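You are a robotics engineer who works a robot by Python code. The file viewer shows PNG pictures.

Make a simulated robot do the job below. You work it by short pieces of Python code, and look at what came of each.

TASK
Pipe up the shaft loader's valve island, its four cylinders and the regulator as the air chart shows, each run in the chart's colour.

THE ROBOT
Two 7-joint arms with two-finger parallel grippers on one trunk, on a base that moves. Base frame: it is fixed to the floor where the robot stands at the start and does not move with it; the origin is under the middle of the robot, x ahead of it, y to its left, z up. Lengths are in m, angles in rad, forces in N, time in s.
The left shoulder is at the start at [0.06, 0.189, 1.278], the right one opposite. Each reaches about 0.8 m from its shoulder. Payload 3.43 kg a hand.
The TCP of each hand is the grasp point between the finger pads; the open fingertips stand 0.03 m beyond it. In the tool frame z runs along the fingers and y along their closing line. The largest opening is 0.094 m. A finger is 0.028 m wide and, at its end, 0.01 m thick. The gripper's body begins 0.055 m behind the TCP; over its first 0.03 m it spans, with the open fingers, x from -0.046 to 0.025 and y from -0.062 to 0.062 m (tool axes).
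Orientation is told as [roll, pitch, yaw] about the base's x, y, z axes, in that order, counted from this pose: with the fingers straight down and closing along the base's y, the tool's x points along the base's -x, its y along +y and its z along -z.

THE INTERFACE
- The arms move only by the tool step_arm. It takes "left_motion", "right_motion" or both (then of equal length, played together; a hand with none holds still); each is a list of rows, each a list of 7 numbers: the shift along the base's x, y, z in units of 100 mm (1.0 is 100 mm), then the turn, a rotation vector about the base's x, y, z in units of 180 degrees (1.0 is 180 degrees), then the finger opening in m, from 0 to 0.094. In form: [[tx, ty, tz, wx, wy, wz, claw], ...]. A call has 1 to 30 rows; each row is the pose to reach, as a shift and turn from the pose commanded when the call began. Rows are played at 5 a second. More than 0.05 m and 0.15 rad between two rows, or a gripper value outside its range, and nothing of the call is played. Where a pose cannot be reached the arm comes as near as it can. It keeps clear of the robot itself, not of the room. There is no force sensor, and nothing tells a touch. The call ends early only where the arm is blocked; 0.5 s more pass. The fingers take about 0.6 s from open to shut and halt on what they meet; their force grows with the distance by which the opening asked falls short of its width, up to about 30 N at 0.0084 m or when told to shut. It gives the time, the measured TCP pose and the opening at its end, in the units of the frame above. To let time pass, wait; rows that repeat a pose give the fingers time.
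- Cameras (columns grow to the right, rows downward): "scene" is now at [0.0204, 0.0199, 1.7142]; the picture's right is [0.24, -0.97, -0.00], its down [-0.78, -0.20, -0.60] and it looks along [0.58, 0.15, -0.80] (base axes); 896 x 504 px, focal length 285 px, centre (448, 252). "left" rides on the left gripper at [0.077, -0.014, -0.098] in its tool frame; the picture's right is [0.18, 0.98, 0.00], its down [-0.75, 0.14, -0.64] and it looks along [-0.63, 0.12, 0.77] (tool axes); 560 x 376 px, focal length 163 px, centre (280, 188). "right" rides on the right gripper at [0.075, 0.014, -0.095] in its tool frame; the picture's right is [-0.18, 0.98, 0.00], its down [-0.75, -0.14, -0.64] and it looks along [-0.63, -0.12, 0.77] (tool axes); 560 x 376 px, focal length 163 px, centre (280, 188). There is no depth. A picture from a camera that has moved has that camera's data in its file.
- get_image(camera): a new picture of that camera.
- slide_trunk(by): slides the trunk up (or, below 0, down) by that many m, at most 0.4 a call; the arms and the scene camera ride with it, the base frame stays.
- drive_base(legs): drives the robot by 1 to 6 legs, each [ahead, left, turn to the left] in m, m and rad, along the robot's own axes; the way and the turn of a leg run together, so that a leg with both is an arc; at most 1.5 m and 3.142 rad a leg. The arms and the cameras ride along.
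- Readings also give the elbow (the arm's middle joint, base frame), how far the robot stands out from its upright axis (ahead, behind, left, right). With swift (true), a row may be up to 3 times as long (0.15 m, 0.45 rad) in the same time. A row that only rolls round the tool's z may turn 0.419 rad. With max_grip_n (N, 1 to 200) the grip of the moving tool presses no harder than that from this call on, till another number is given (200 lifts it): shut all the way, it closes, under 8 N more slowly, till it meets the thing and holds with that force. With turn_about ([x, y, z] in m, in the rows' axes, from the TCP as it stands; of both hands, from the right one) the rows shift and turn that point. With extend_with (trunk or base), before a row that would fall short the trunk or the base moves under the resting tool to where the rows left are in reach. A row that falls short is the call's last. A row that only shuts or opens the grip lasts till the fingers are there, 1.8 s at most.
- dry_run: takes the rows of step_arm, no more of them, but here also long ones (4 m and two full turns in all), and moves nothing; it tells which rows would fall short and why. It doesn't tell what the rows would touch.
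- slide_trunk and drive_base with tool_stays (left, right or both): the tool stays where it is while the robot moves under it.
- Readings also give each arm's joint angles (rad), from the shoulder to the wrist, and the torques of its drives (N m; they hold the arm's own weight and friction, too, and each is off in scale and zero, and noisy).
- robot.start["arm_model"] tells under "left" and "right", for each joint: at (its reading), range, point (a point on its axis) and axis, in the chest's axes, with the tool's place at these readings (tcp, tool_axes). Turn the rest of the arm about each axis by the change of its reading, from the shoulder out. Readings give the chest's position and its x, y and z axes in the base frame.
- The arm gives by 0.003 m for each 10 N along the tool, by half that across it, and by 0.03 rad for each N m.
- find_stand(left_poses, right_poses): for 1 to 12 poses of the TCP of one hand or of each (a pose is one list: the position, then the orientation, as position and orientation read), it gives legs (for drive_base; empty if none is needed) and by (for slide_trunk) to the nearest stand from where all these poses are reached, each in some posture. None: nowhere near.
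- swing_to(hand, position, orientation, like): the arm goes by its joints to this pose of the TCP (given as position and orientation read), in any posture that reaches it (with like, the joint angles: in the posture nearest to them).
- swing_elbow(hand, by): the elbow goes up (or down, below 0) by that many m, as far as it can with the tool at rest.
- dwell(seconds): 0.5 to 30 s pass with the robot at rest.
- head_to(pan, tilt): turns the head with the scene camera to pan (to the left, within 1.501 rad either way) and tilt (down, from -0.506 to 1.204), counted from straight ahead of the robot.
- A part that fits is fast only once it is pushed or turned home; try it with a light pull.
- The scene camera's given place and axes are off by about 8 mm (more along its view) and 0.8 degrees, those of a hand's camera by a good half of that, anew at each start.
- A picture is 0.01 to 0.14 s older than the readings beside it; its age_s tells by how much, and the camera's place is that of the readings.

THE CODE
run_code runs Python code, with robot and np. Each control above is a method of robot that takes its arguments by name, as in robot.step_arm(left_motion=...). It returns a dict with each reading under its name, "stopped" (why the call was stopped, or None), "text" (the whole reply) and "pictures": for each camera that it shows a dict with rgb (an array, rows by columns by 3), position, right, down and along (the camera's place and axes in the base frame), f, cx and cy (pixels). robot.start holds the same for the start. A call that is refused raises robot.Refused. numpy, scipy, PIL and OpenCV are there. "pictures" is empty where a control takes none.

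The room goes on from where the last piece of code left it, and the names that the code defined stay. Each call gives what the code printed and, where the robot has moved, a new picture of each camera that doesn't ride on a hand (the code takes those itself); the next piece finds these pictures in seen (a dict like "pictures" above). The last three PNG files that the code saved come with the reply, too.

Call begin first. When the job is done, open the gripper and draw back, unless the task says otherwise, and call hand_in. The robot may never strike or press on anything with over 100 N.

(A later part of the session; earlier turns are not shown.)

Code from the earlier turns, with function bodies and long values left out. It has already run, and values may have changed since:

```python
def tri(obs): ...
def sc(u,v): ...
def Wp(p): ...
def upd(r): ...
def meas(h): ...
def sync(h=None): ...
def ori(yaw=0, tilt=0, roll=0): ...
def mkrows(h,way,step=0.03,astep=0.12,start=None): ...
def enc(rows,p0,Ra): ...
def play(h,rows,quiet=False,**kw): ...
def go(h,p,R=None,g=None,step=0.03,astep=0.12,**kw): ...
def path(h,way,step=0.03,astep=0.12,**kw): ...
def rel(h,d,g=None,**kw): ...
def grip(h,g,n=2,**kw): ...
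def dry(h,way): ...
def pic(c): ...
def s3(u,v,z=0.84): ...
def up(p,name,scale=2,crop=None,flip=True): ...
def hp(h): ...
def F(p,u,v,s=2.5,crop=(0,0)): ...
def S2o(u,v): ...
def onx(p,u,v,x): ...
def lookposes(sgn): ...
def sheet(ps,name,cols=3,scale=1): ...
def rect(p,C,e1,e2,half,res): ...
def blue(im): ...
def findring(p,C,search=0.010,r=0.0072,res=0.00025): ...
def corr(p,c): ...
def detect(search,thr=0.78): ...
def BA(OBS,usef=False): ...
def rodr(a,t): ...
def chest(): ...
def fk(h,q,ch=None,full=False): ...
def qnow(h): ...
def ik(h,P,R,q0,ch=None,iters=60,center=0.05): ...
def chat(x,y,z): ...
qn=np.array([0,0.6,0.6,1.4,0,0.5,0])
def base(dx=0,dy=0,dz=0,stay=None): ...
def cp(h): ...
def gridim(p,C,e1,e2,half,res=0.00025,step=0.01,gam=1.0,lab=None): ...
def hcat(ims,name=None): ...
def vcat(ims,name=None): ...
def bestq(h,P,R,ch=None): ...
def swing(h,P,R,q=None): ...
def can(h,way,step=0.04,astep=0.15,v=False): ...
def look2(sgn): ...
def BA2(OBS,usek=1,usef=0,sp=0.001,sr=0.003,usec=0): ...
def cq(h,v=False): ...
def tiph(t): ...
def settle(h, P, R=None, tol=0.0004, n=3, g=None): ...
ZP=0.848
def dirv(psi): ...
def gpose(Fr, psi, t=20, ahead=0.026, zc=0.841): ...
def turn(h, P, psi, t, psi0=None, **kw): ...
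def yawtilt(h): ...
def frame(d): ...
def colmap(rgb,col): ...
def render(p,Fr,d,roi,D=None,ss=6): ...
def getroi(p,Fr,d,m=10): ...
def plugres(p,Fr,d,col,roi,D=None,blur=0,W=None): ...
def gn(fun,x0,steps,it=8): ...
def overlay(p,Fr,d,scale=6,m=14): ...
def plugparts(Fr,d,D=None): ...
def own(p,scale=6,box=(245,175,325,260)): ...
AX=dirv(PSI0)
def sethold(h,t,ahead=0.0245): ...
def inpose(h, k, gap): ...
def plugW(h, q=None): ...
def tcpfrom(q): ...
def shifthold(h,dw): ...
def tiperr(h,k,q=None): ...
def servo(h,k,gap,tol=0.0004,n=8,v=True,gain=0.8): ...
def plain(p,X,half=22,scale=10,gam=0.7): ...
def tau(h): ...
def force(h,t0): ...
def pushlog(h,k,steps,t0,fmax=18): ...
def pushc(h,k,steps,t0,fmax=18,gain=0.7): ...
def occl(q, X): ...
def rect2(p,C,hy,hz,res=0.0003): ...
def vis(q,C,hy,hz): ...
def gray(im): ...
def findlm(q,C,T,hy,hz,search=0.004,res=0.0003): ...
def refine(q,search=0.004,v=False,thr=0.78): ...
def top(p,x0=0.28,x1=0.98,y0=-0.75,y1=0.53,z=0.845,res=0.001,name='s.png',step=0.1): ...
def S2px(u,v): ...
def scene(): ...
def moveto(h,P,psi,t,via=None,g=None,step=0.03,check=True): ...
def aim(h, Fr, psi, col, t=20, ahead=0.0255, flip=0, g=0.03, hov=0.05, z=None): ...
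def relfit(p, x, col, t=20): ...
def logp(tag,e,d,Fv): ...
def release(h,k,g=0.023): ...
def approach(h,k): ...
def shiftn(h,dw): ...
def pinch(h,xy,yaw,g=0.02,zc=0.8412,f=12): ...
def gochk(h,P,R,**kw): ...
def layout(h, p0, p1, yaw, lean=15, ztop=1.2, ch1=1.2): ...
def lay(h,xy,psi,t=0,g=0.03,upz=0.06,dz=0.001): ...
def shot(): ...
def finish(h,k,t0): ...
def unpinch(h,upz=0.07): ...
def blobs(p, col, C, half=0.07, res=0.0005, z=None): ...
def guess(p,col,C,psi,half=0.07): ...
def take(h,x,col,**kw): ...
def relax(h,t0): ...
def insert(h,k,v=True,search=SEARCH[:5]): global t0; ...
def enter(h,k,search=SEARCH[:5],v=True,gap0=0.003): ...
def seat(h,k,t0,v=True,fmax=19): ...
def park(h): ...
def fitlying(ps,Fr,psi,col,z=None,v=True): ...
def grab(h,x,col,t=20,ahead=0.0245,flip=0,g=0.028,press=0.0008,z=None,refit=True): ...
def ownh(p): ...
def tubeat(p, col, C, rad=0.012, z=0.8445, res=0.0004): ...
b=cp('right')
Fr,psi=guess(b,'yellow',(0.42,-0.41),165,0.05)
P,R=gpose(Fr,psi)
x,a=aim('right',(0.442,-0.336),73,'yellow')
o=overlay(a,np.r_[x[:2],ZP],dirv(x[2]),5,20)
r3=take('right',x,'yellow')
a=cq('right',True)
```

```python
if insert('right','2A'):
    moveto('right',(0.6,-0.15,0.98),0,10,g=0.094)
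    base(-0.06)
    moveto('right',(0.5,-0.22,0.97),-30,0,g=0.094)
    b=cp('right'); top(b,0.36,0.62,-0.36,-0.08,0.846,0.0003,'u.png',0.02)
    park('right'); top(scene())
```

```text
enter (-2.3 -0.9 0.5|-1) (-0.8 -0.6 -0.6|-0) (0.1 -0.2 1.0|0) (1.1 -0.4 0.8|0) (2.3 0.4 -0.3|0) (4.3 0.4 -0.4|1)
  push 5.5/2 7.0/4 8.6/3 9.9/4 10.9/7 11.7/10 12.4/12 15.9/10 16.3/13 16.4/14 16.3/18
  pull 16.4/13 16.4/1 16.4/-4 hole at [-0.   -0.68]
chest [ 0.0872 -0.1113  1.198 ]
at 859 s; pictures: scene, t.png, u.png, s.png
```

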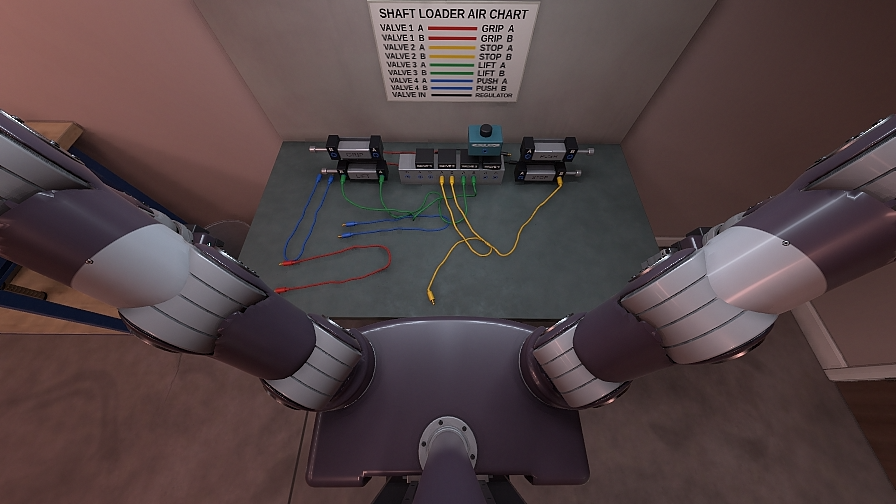

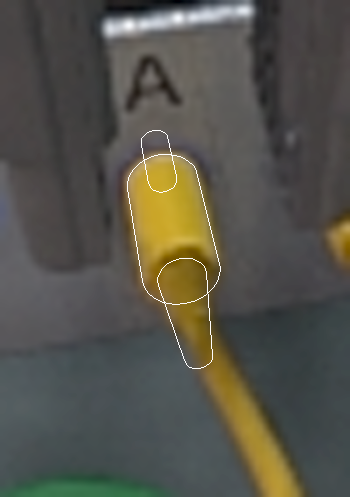

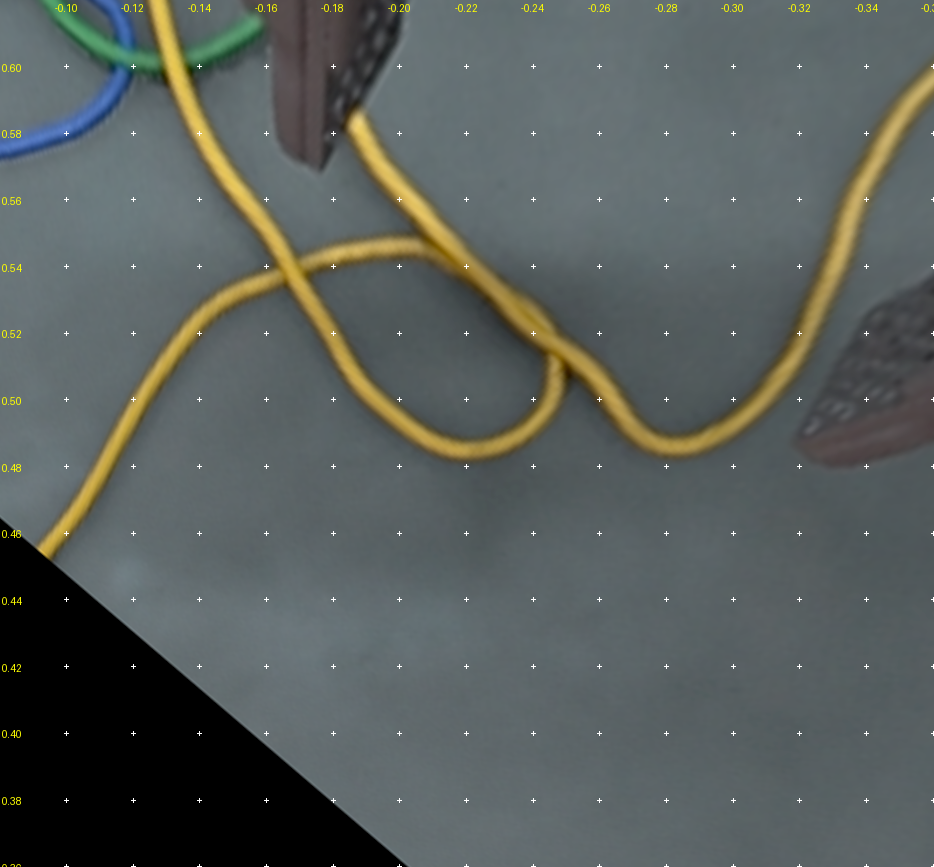

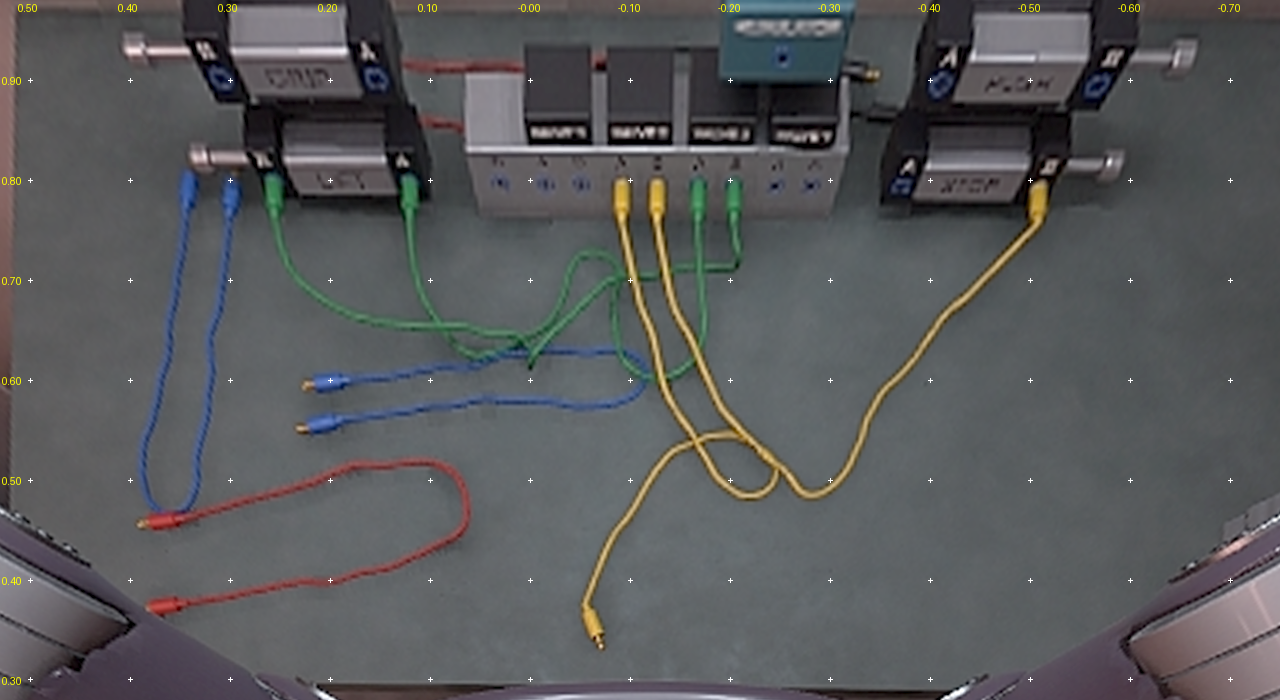

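```python
moveto('left',(0.45,0.05,1.0),-90,5,g=0.028)
moveto('left',(0.42,-0.05,0.96),-150,10)
x,a=aim('left',(0.346,-0.068),-160,'yellow'); o=overlay(a,np.r_[x[:2],ZP],dirv(x[2]),5,20); print(qnow('left'))
r3=take('left',x,'yellow')
moveto('left',(0.42,-0.13,1.02),-130,10,step=0.015)
moveto('left',(0.47,-0.26,1.04),-70,10,step=0.015)
hcat([o,ownh(r3[2]),ownh(cp('left'))],'t.png')
moveto('right',(0.55,-0.5,1.02),70,15,g=0.094)
up(cp('right'),'r.png',2)
```

```text
fit [   0.3423   -0.0678 -157.7944] rms 0.117
[-0.374  0.709  0.232  2.115  0.593  0.415 -3.011]
fit [   0.3434   -0.0682 -158.225 ] rms 0.095
grab dz -0.3 Fz -2.7 gap 0.0128
rel [ 0.0255 -0.0006 -0.4712]
at 881 s; pictures: scene, t.png, r.png
```

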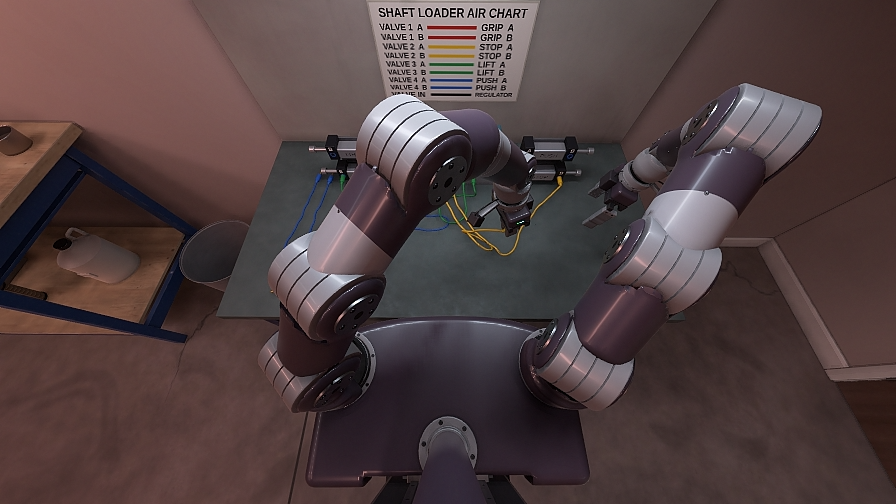

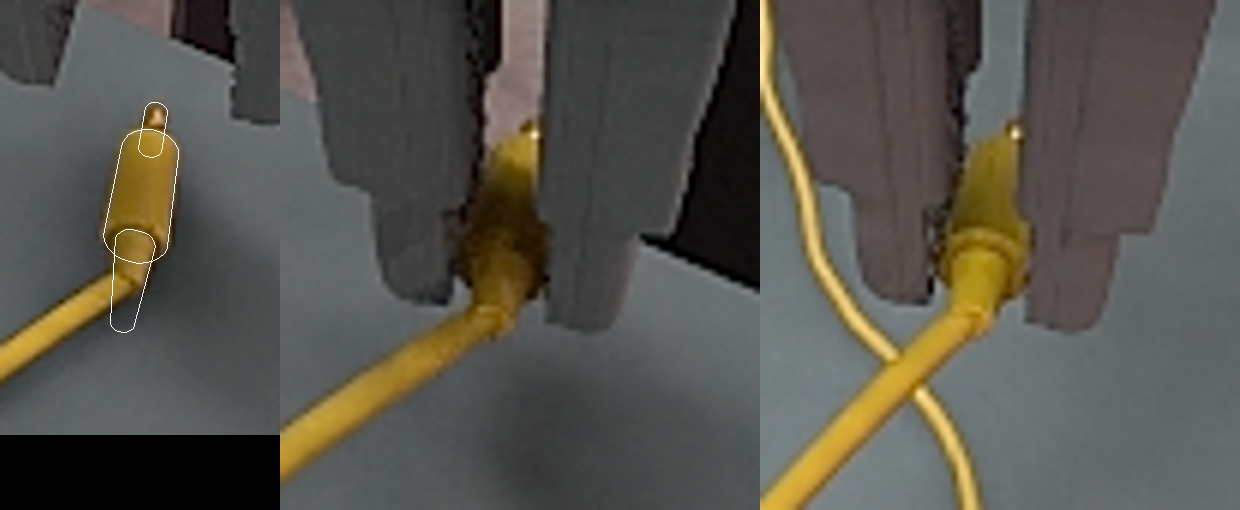

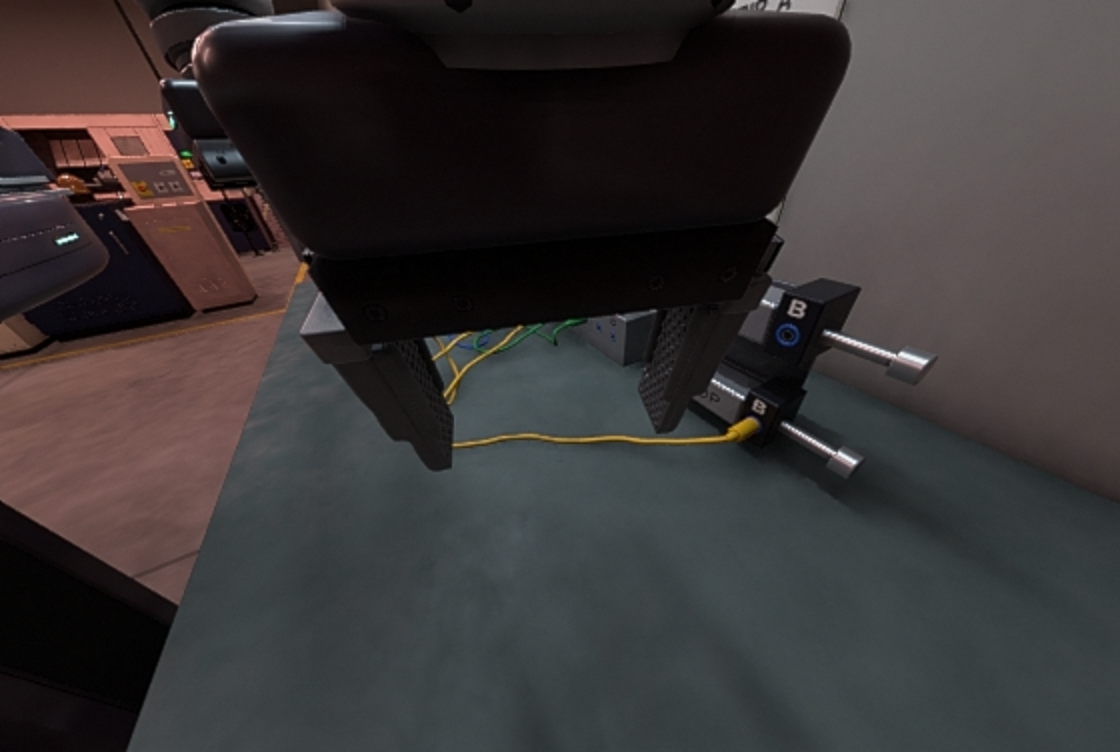

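```python
park('right')
moveto('left',(0.50,-0.22,1.02),-20,12,step=0.015)
base(0.08,-0.13)
moveto('left',(0.65,-0.355,0.95),0,15,step=0.015)
approach('left','SA'); a=cq('left',True)
up(a,'l.png',2)
```

```text
chest [ 0.167  -0.2461  1.1973]
q [-0.637  1.098  0.218  1.093 -0.44   0.485  0.988] tip [-11.    1.7  -3. ]
marks ['IN', '1A', '4A', '4B', 't2A', 't2B', 'V2'] dpos mm [-0.1 -0.3  0.2] drot [-0.1 -0.1 -0.5] res 1.0
at 892 s; pictures: scene, l.png
```

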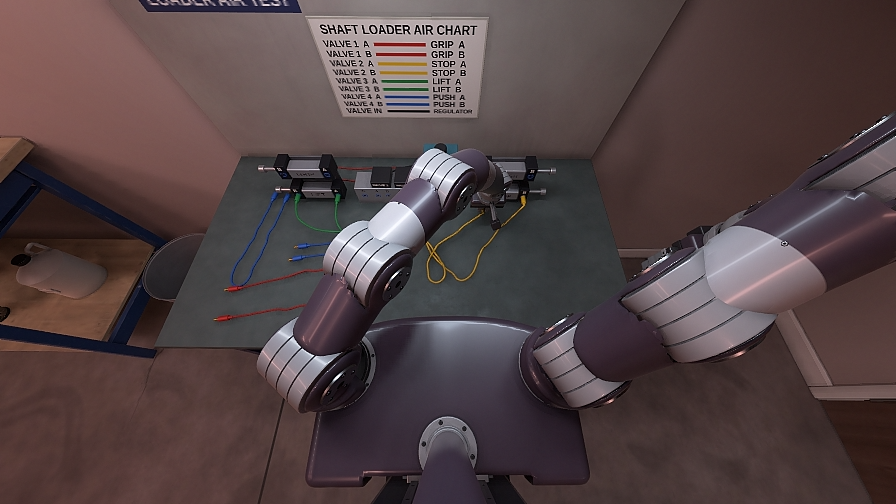

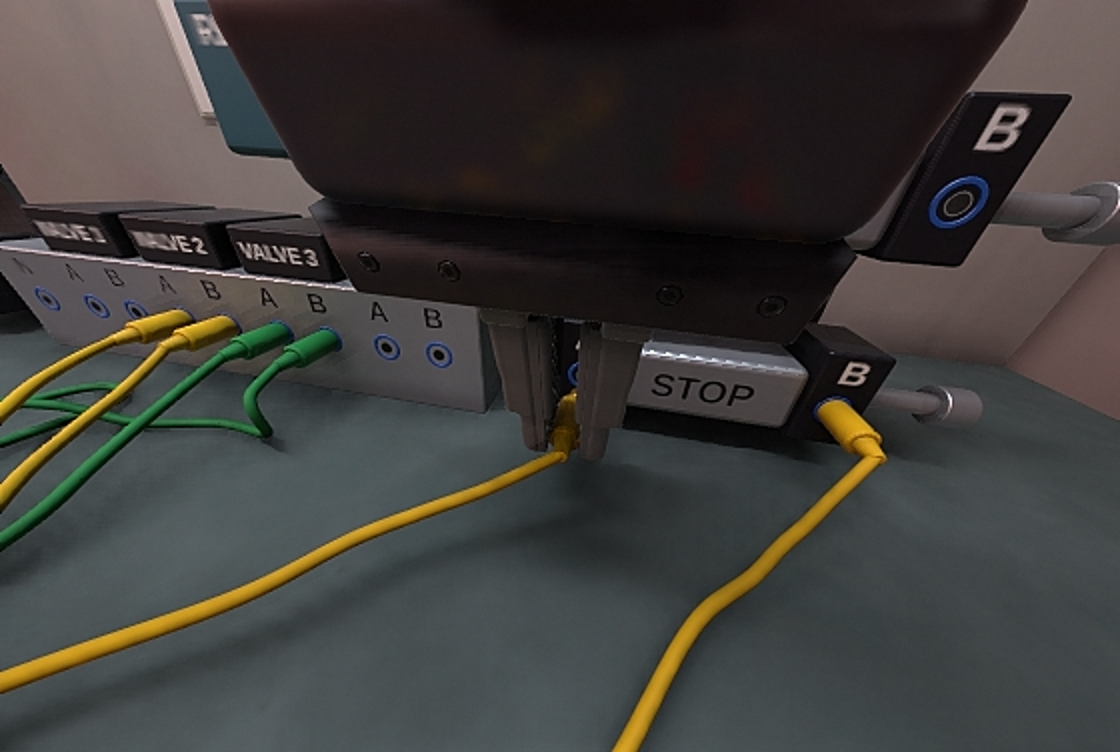

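```python
if insert('left','SA'):
    moveto('left',(0.6,-0.3,1.0),0,10); base(-0.05,0.13); park('left'); top(scene())
```

```text
enter (-1.8 -0.1 0.9|-0) (-0.7 -1.2 0.8|1) (0.4 0.1 0.7|0) (1.5 0.1 -0.5|1) (3.0 -0.4 -0.0|1) (3.2 -0.2 -0.2|0) (5.1 0.0 -0.7|-0)
  push 6.2/2 7.6/4 9.8/3 10.8/5 11.4/7 12.5/10 14.8/9 16.8/9 17.0/13 17.0/17 17.0/21
  pull 17.1/11 17.1/3 17.0/-6 hole at [-0.04 -0.75]
chest [ 0.1162 -0.1214  1.1956]
at 915 s; pictures: scene, t.png, s.png
```

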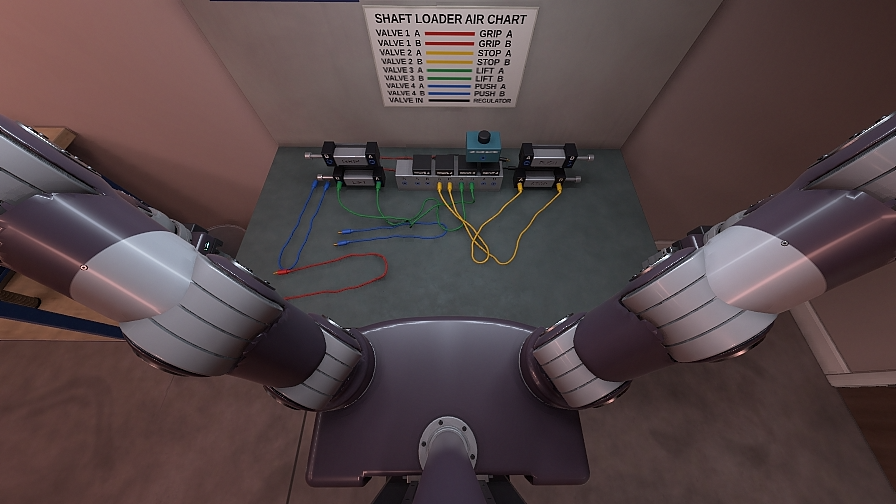

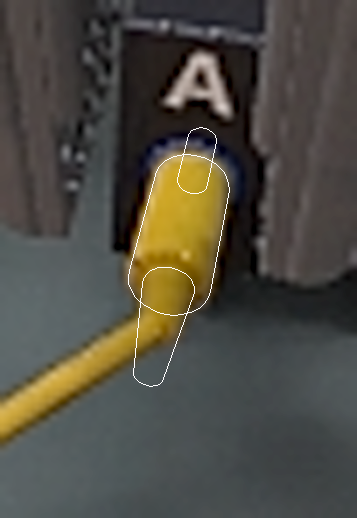

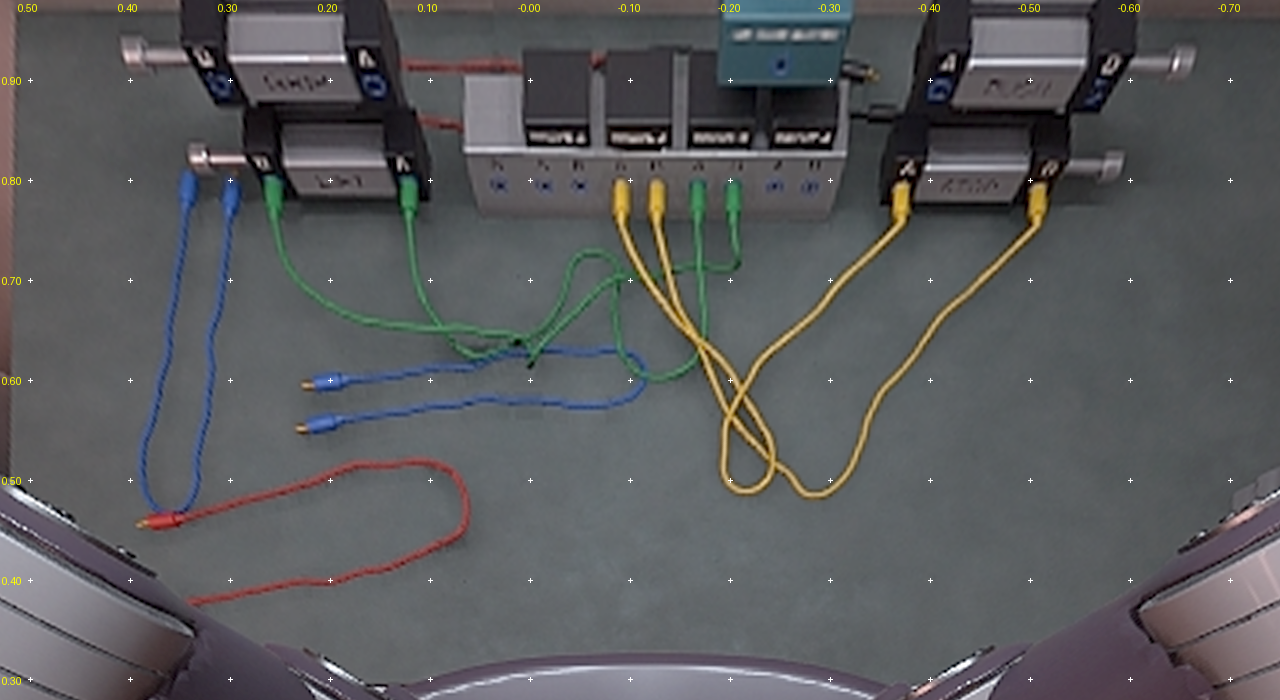

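```python
OFF={'left':(0.001,0.0001,0.0),'right':(0.001,0.0001,0.0003)}
moveto('left',(0.53,0.2,0.97),98,10,g=0.028)
x,a=aim('left',(0.555,0.222),98,'blue'); o=overlay(a,np.r_[x[:2],ZP],dirv(x[2]),5,20); print(qnow('left'))
r3=take('left',x,'blue')
moveto('left',(0.46,0.22,0.98),90,10,step=0.012)
moveto('left',(0.40,0.15,1.08),60,10,step=0.012)
hcat([o,ownh(r3[2]),ownh(cp('left'))],'t.png')
moveto('right',(0.45,-0.25,1.05),80,20,g=0.094)
up(cp('right'),'r.png',2.5,(120,120,560,330))
```

```text
fit [  0.5508   0.2206 103.1943] rms 0.083
[ 0.14   0.586  0.653  1.447 -0.7    0.559  2.185]
fit [  0.5512   0.2201 103.2348] rms 0.071
grab dz -0.5 Fz -3.3 gap 0.0125
rel [ 0.0257 -0.0001  0.2488]
at 936 s; pictures: scene, t.png, r.png
```

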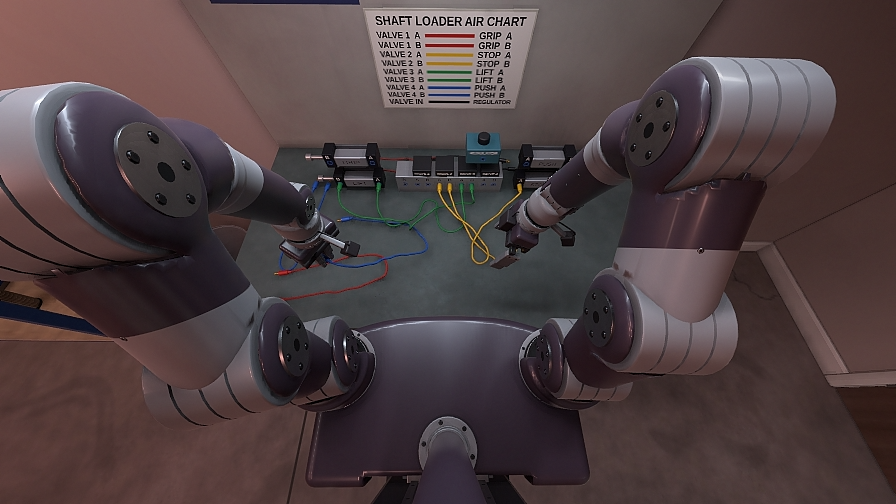

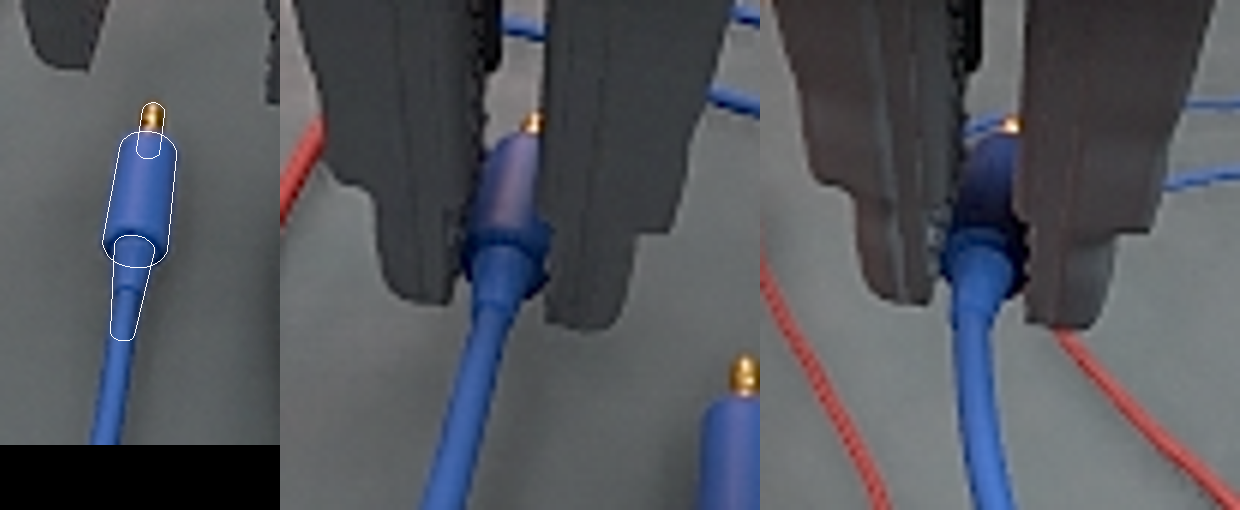

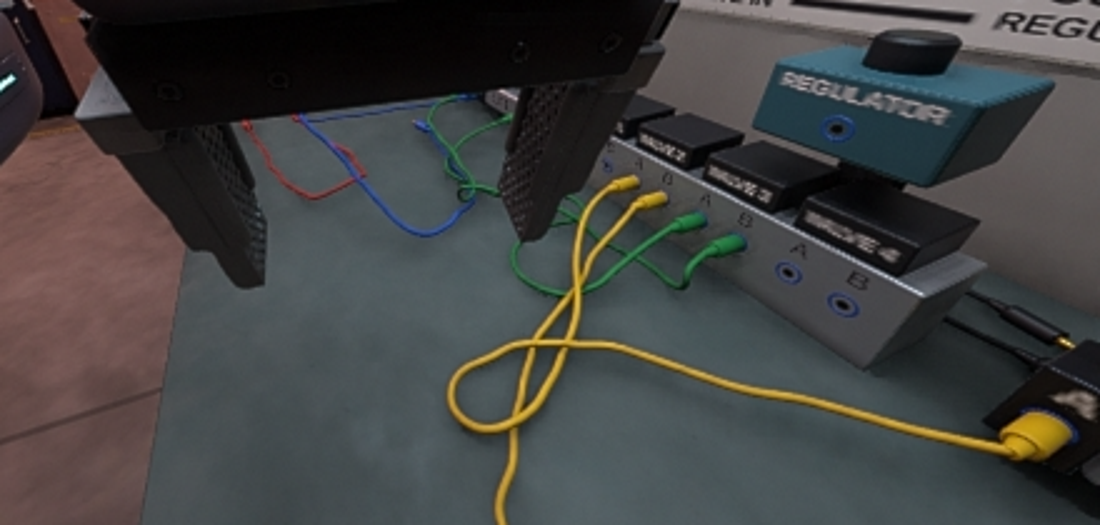

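```python
park('right')
moveto('left',(0.40,-0.05,1.12),20,8,step=0.012)
moveto('left',(0.42,-0.25,1.12),0,8,step=0.012)
base(0,-0.1)
top(scene()); up(cp('left'),'l.png',2)
```

```text
chest [ 0.116  -0.2204  1.202 ]
at 953 s; pictures: scene, s.png, l.png
```

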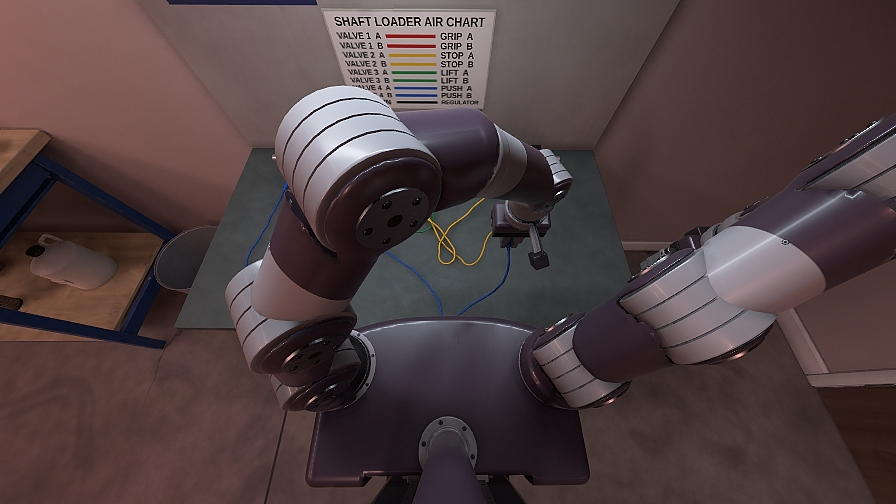

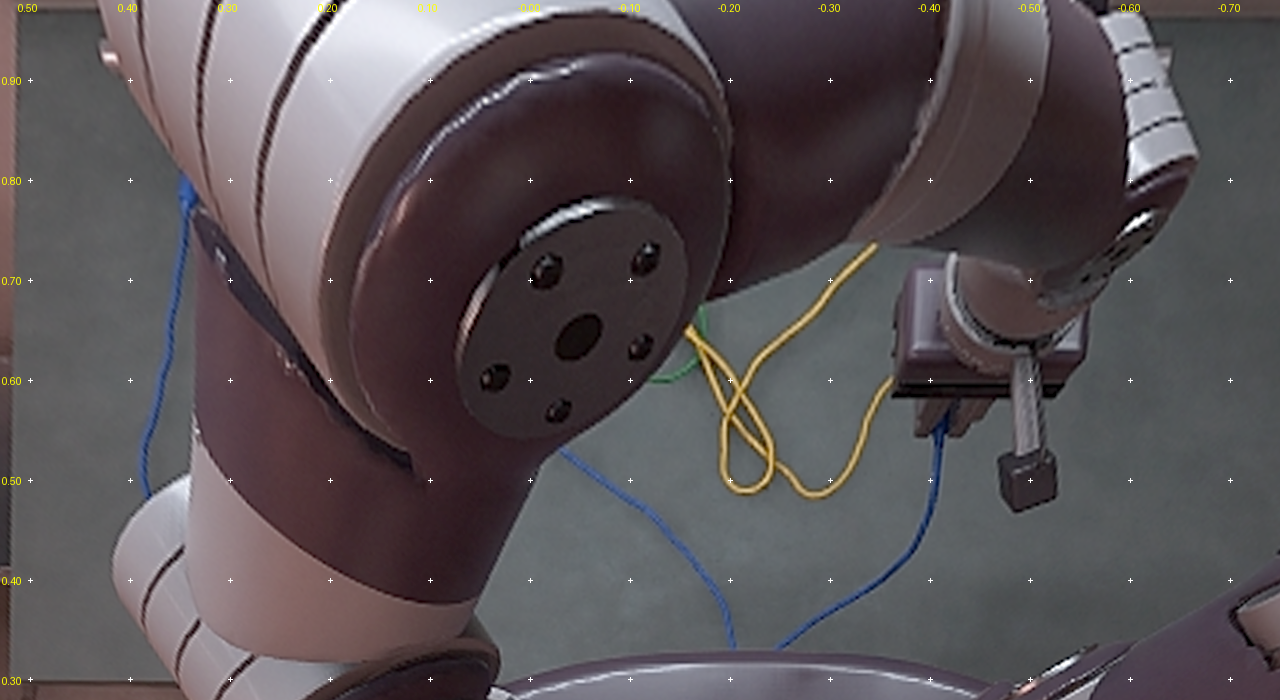

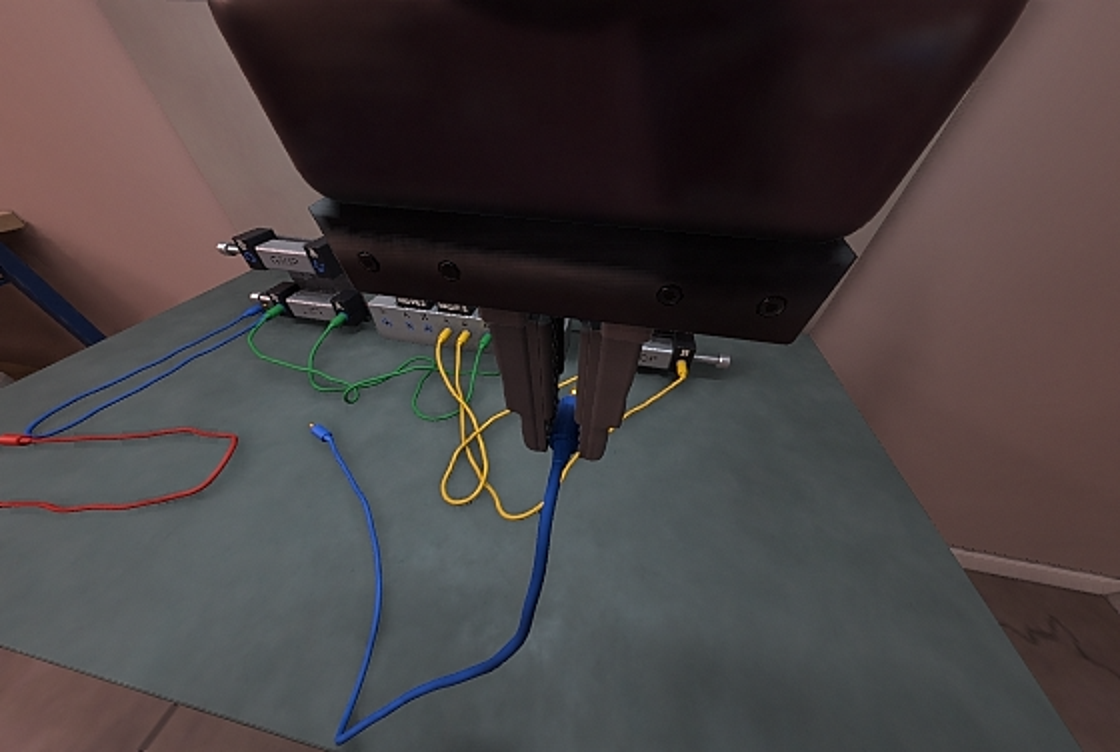

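```python
moveto('left',(0.52,-0.36,1.07),0,12,step=0.015)
base(0.05,0)
moveto('left',(0.66,-0.36,1.02),0,18,step=0.015)
approach('left','PA'); a=cq('left',True)
up(a,'l.png',2)
```

```text
chest [ 0.1678 -0.221   1.2031]
q [-0.672  0.983  0.136  1.093 -0.342  0.675  0.899] tip [-11.1   0.2   0.3]
marks ['1A', '4A', '4B', 'PB', 't2B', 't3A', 't3B', 't4A', 't4B', 'tSA', 'tSB', 'STOP', 'V2', 'V3', 'V4'] dpos mm [-0.7 -0.7 -0.7] drot [-0.3 -0.1 -0.4] res 1.6
at 960 s; pictures: scene, l.png
```

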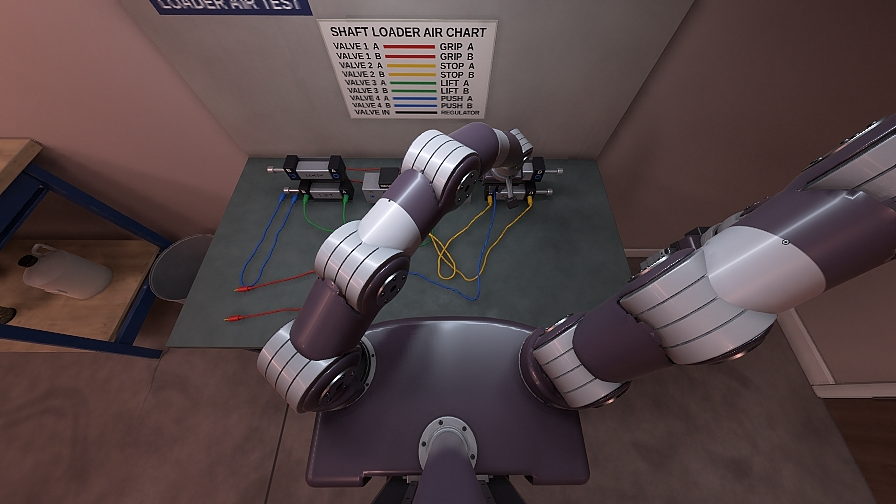

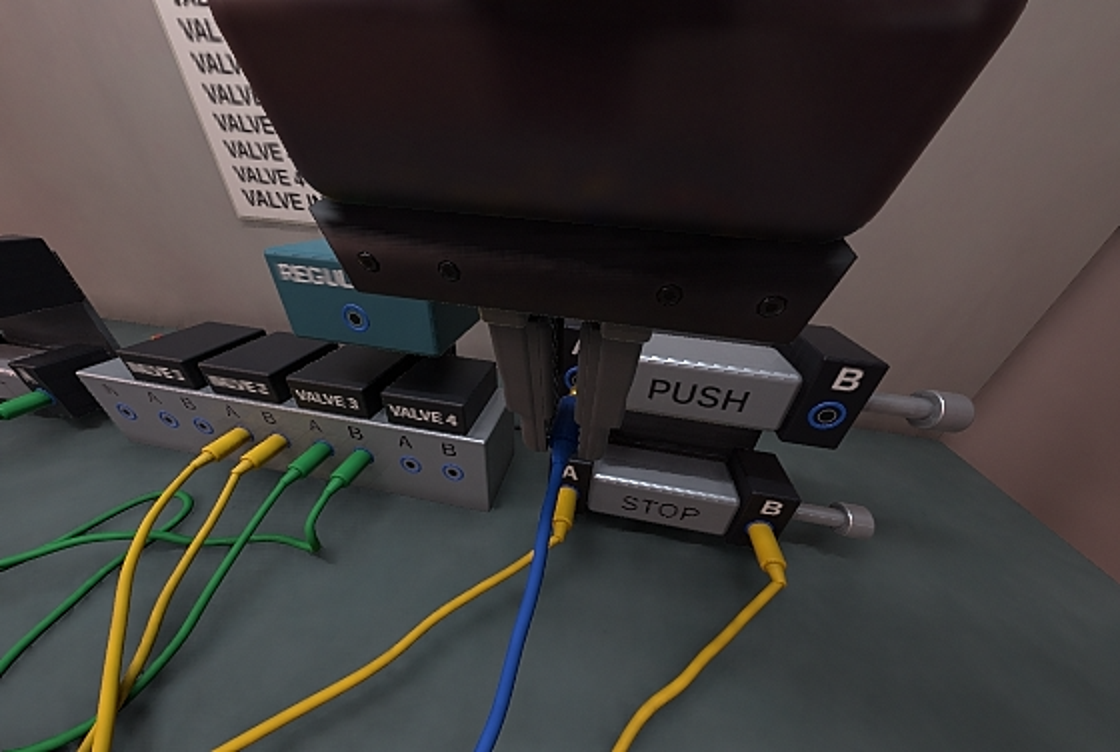

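```python
if insert('left','PA'):
    moveto('left',(0.6,-0.3,1.07),0,12); base(-0.04,0.10); park('left'); top(scene())
```

```text
enter (-2.5 0.2 -0.7|-0) (-1.2 0.3 0.3|-0) (-0.1 0.3 0.2|0) (1.0 0.4 -0.2|0) (3.1 -0.3 0.4|0) (4.1 -0.3 -1.0|1)
  push 5.9/2 6.7/3 7.6/6 10.0/7 10.2/9 10.7/11 11.5/13 12.6/16 13.6/17 14.6/19
  pull 16.1/8 16.4/-4 hole at [-0.08 -1.11]
chest [ 0.1234 -0.1237  1.2036]
at 988 s; pictures: scene, t.png, s.png
```

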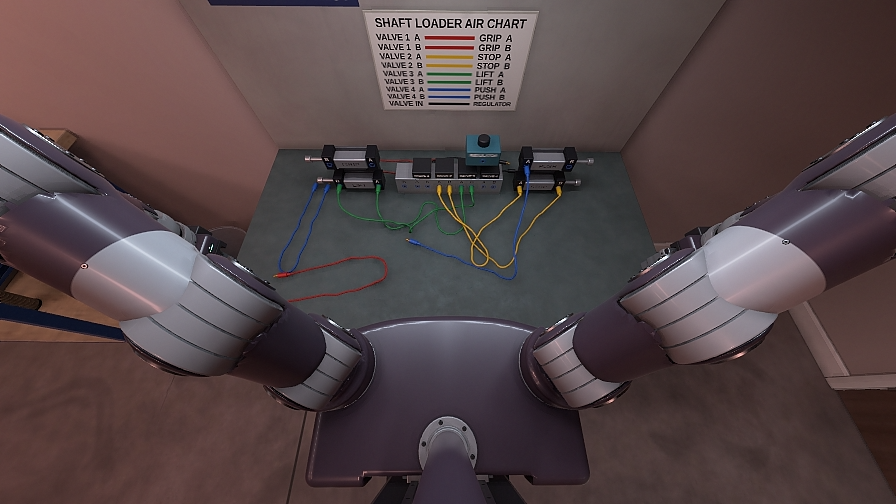

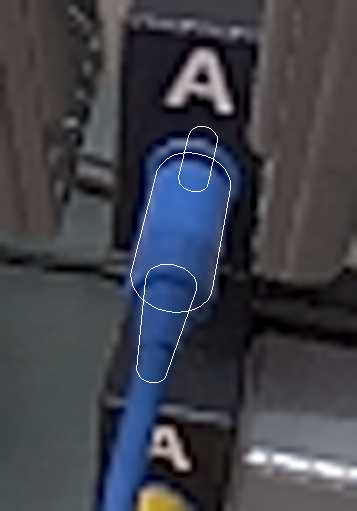

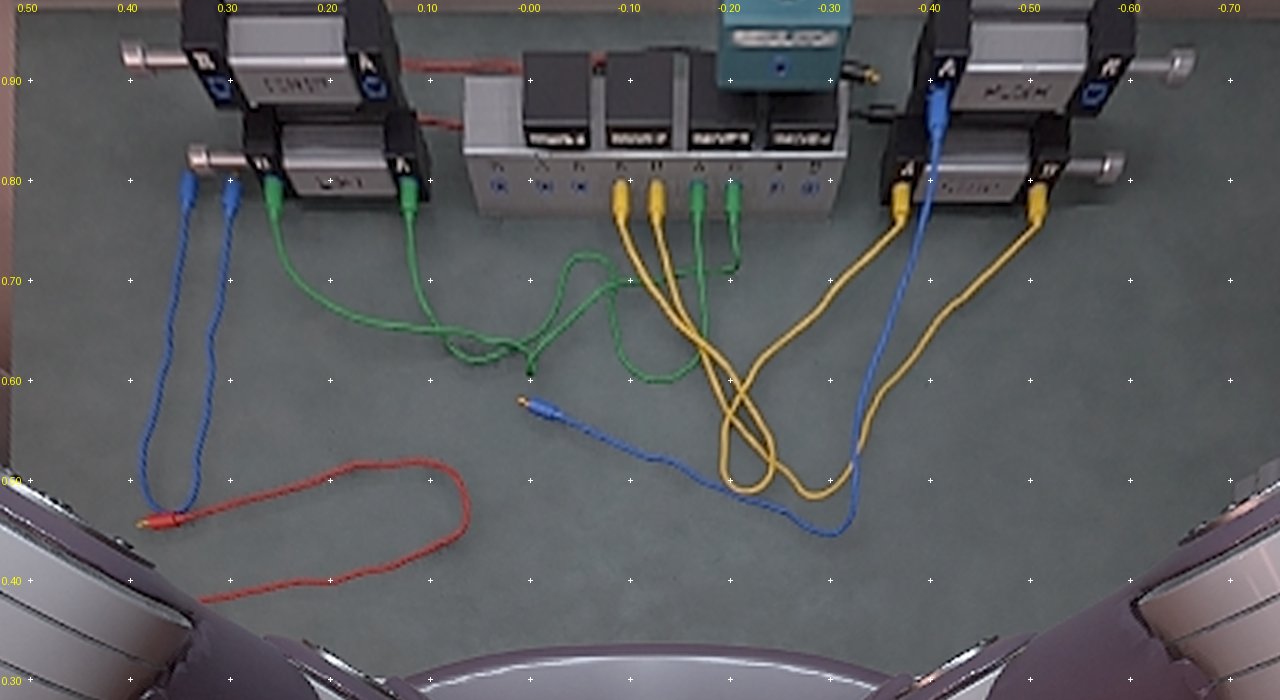

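```python
def seat(h,k,t0,v=True,fmax=19):
    Fv=force(h,t0); e,d,q=tiperr(h,k); home=False
    for rep in range(3):
        log=[(e[0]*1000,Fv[0])]
        for i in range(20):
            side=-np.clip(Fv*[0,1,0.5],-2,2)*0.0002
            rel(h,AX*0.002+side,quiet=True,step=0.004)
            e,d,q=tiperr(h,k); Fv=force(h,t0); log.append((e[0]*1000,Fv[0]))
            home=len(log)>2 and Fv[0]>16 and e[0]>0.012 and log[-1][0]-log[-3][0]<0.55 and log[-1][1]-log[-3][1]>3
            if Fv[0]>fmax or (Fv[0]>10 and e[0]<0.0055) or home: break
        print('  push',' '.join('%.1f/%.0f'%x for x in log),'side',np.round(Fv[1:],1))
        if home or e[0]<0.0055: break
        rel(h,-AX*(Fv[0]-5)*0.0006,quiet=True,step=0.004); e,d,q=tiperr(h,k); Fv=force(h,t0)
    dmax=e[0]; log=[]
    for i in range(10):
        rel(h,-AX*min(0.005,max(0.001,(Fv[0]+3.5)*0.0005)),quiet=True,step=0.004); e,d,q=tiperr(h,k); Fv=force(h,t0); log.append((e[0]*1000,Fv[0]))
        if Fv[0]<-3 or e[0]<dmax-0.001: break
    print('  pull',' '.join('%.1f/%.0f'%x for x in log),'hole at',np.round(e[1:]*1000,2),'home',home)
    rel(h,-AX*Fv[0]*0.0006,quiet=True)
    return (dmax if home else 0),e
moveto('right',(0.52,-0.2,1.0),50,8,g=0.028)
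moveto('right',(0.555,-0.03,0.97),68,12)
x,a=aim('right',(0.577,-0.001),68,'blue'); o=overlay(a,np.r_[x[:2],ZP],dirv(x[2]),5,20); print(qnow('right'))
r3=take('right',x,'blue')
moveto('right',(0.58,-0.08,0.98),45,12,step=0.015)
moveto('right',(0.63,-0.235,0.97),0,15,step=0.015)
base(0.03)
approach('right','4A'); a=cq('right',True)
hcat([o,ownh(r3[2]),ownh(a)],'t.png')
```

```text
fit [ 0.574  -0.0014 68.1328] rms 0.091
[-0.543  0.742  0.456  1.478  0.846  0.269 -1.436]
fit [ 0.5729 -0.0023 68.2732] rms 0.091
grab dz -0.5 Fz -0.9 gap 0.0123
rel [0.0266 0.0004 0.4165]
chest [ 0.1565 -0.1205  1.2087]
q [-0.157  0.909  0.295  1.504 -0.599  0.103  0.757] tip [-9.5  0.5  0.3]
marks ['IN', '1A', '1B', 'PB', 't1A', 't1B', 'tSB', 'STOP', 'V1'] dpos mm [ 0.  -1.5  0.6] drot [-0.1 -0.1  0.5] res 1.4
at 1008 s; pictures: scene, t.png
```

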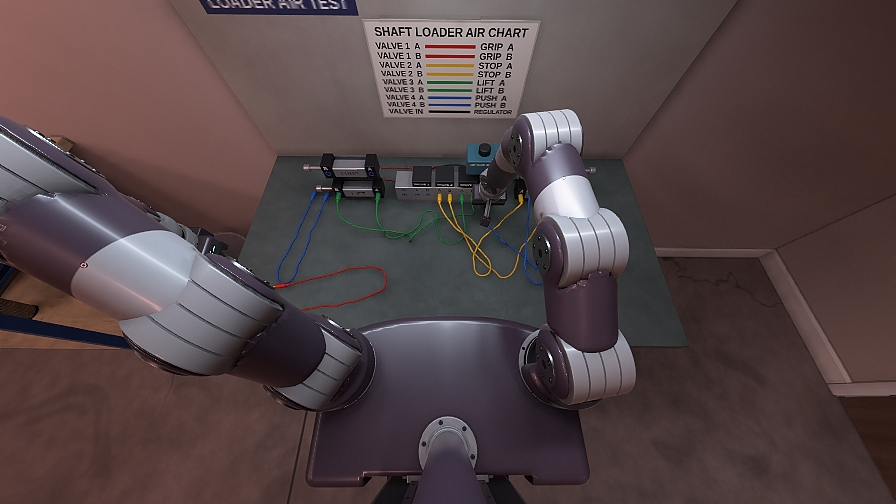

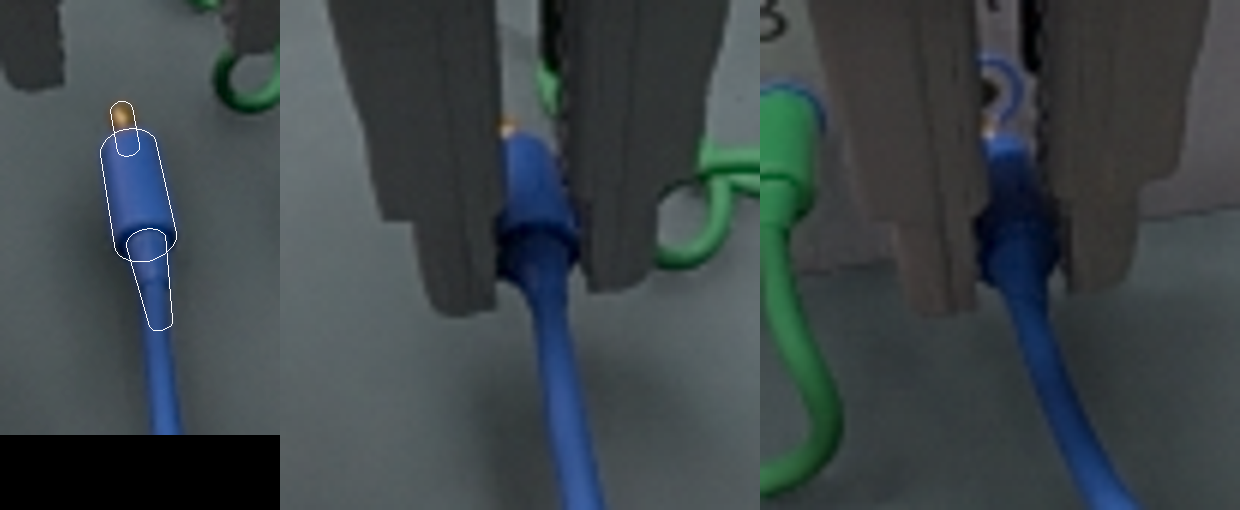

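```python
shiftn('right',(-0.0016,0,0))
if insert('right','4A'):
    moveto('right',(0.62,-0.24,1.04),0,12); park('right'); top(scene())
```

```text
enter (-1.6 0.1 -1.0|0) (-0.8 -0.2 0.1|1) (0.5 -0.4 0.2|1) (1.8 -0.6 0.5|1) (2.5 -0.1 0.4|1) (3.1 -0.1 0.3|2) (3.7 -0.1 0.1|2)
  push 4.0/3 4.2/4 7.8/4 8.0/6 8.8/8 9.6/10 13.0/10 14.3/12 14.3/13 14.4/16 side [-0.4 -2.6]
  pull 14.4/8 14.3/-1 14.2/-6 hole at [-0.13  0.09] home True
at 1029 s; pictures: scene, t.png, s.png
```

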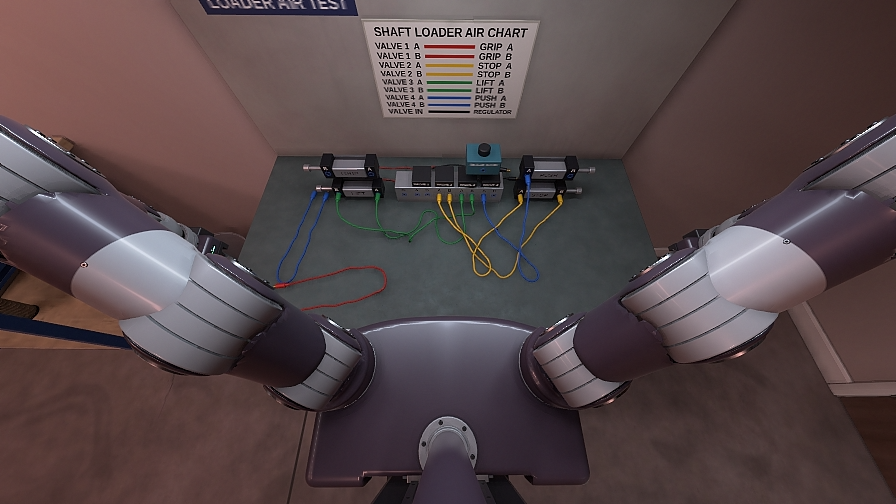

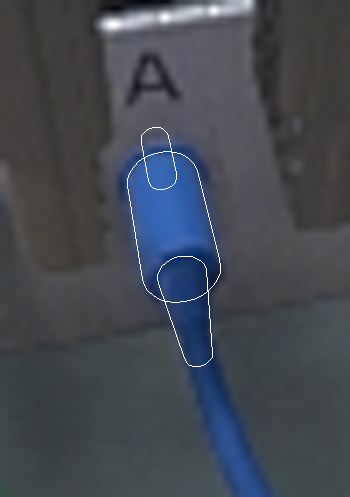

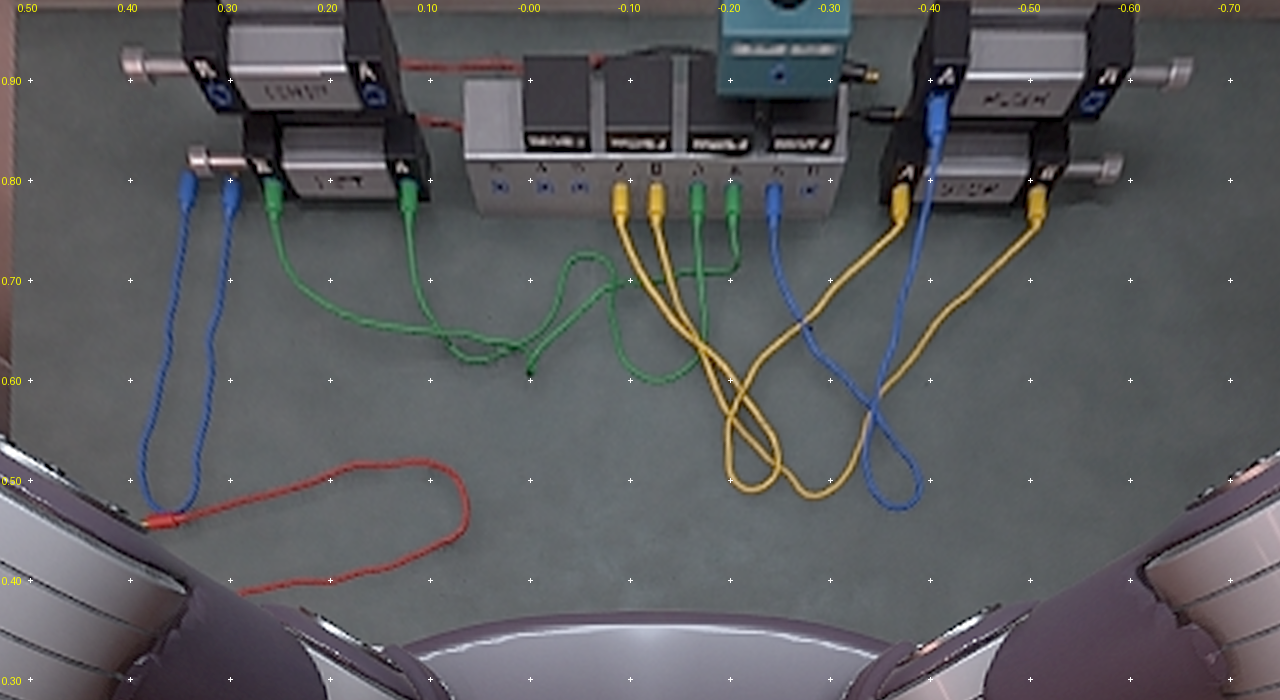

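```python
OFF={'left':(0.001,0.0001,0.0),'right':(0.001,0.0001,0.0002)}
def take(h,x,col,**kw):
    r3=grab(h,x,col,**kw); rl=relfit(r3[0],x,col); print('rel',np.round(rl,4))
    shiftn(h,OFF[h]); shiftn(h,(np.clip(0.5*(rl[0]-0.025),-0.002,0.002),0,0)); return r3
base(-0.05,0.08)
moveto('left',(0.52,0.385,0.95),0,0,g=0.018)
a=cp('left'); c,ang=tubeat(a,'blue',np.array([0.515,0.386])); top(a,0.42,0.60,0.28,0.46,0.8445,0.0004,'t.png',0.02)
assert np.linalg.norm(c-[0.515,0.386])<0.008
pinch('left',c,ang,g=0.018)
moveto('left',(0.525,0.40,0.90),ang,0,step=0.01)
moveto('left',(0.50,0.47,0.90),ang-5,0,step=0.012)
moveto('left',(0.41,0.48,0.88),ang-8,0,step=0.012)
a=cp('left'); up(a,'l.png',2)
```

```text
chest [ 0.1017 -0.0395  1.208 ]
tube at [0.5152 0.3899] -2 thick [1.8 6.8]
pinch gap 0.0045
at 1042 s; pictures: scene, t.png, l.png
```

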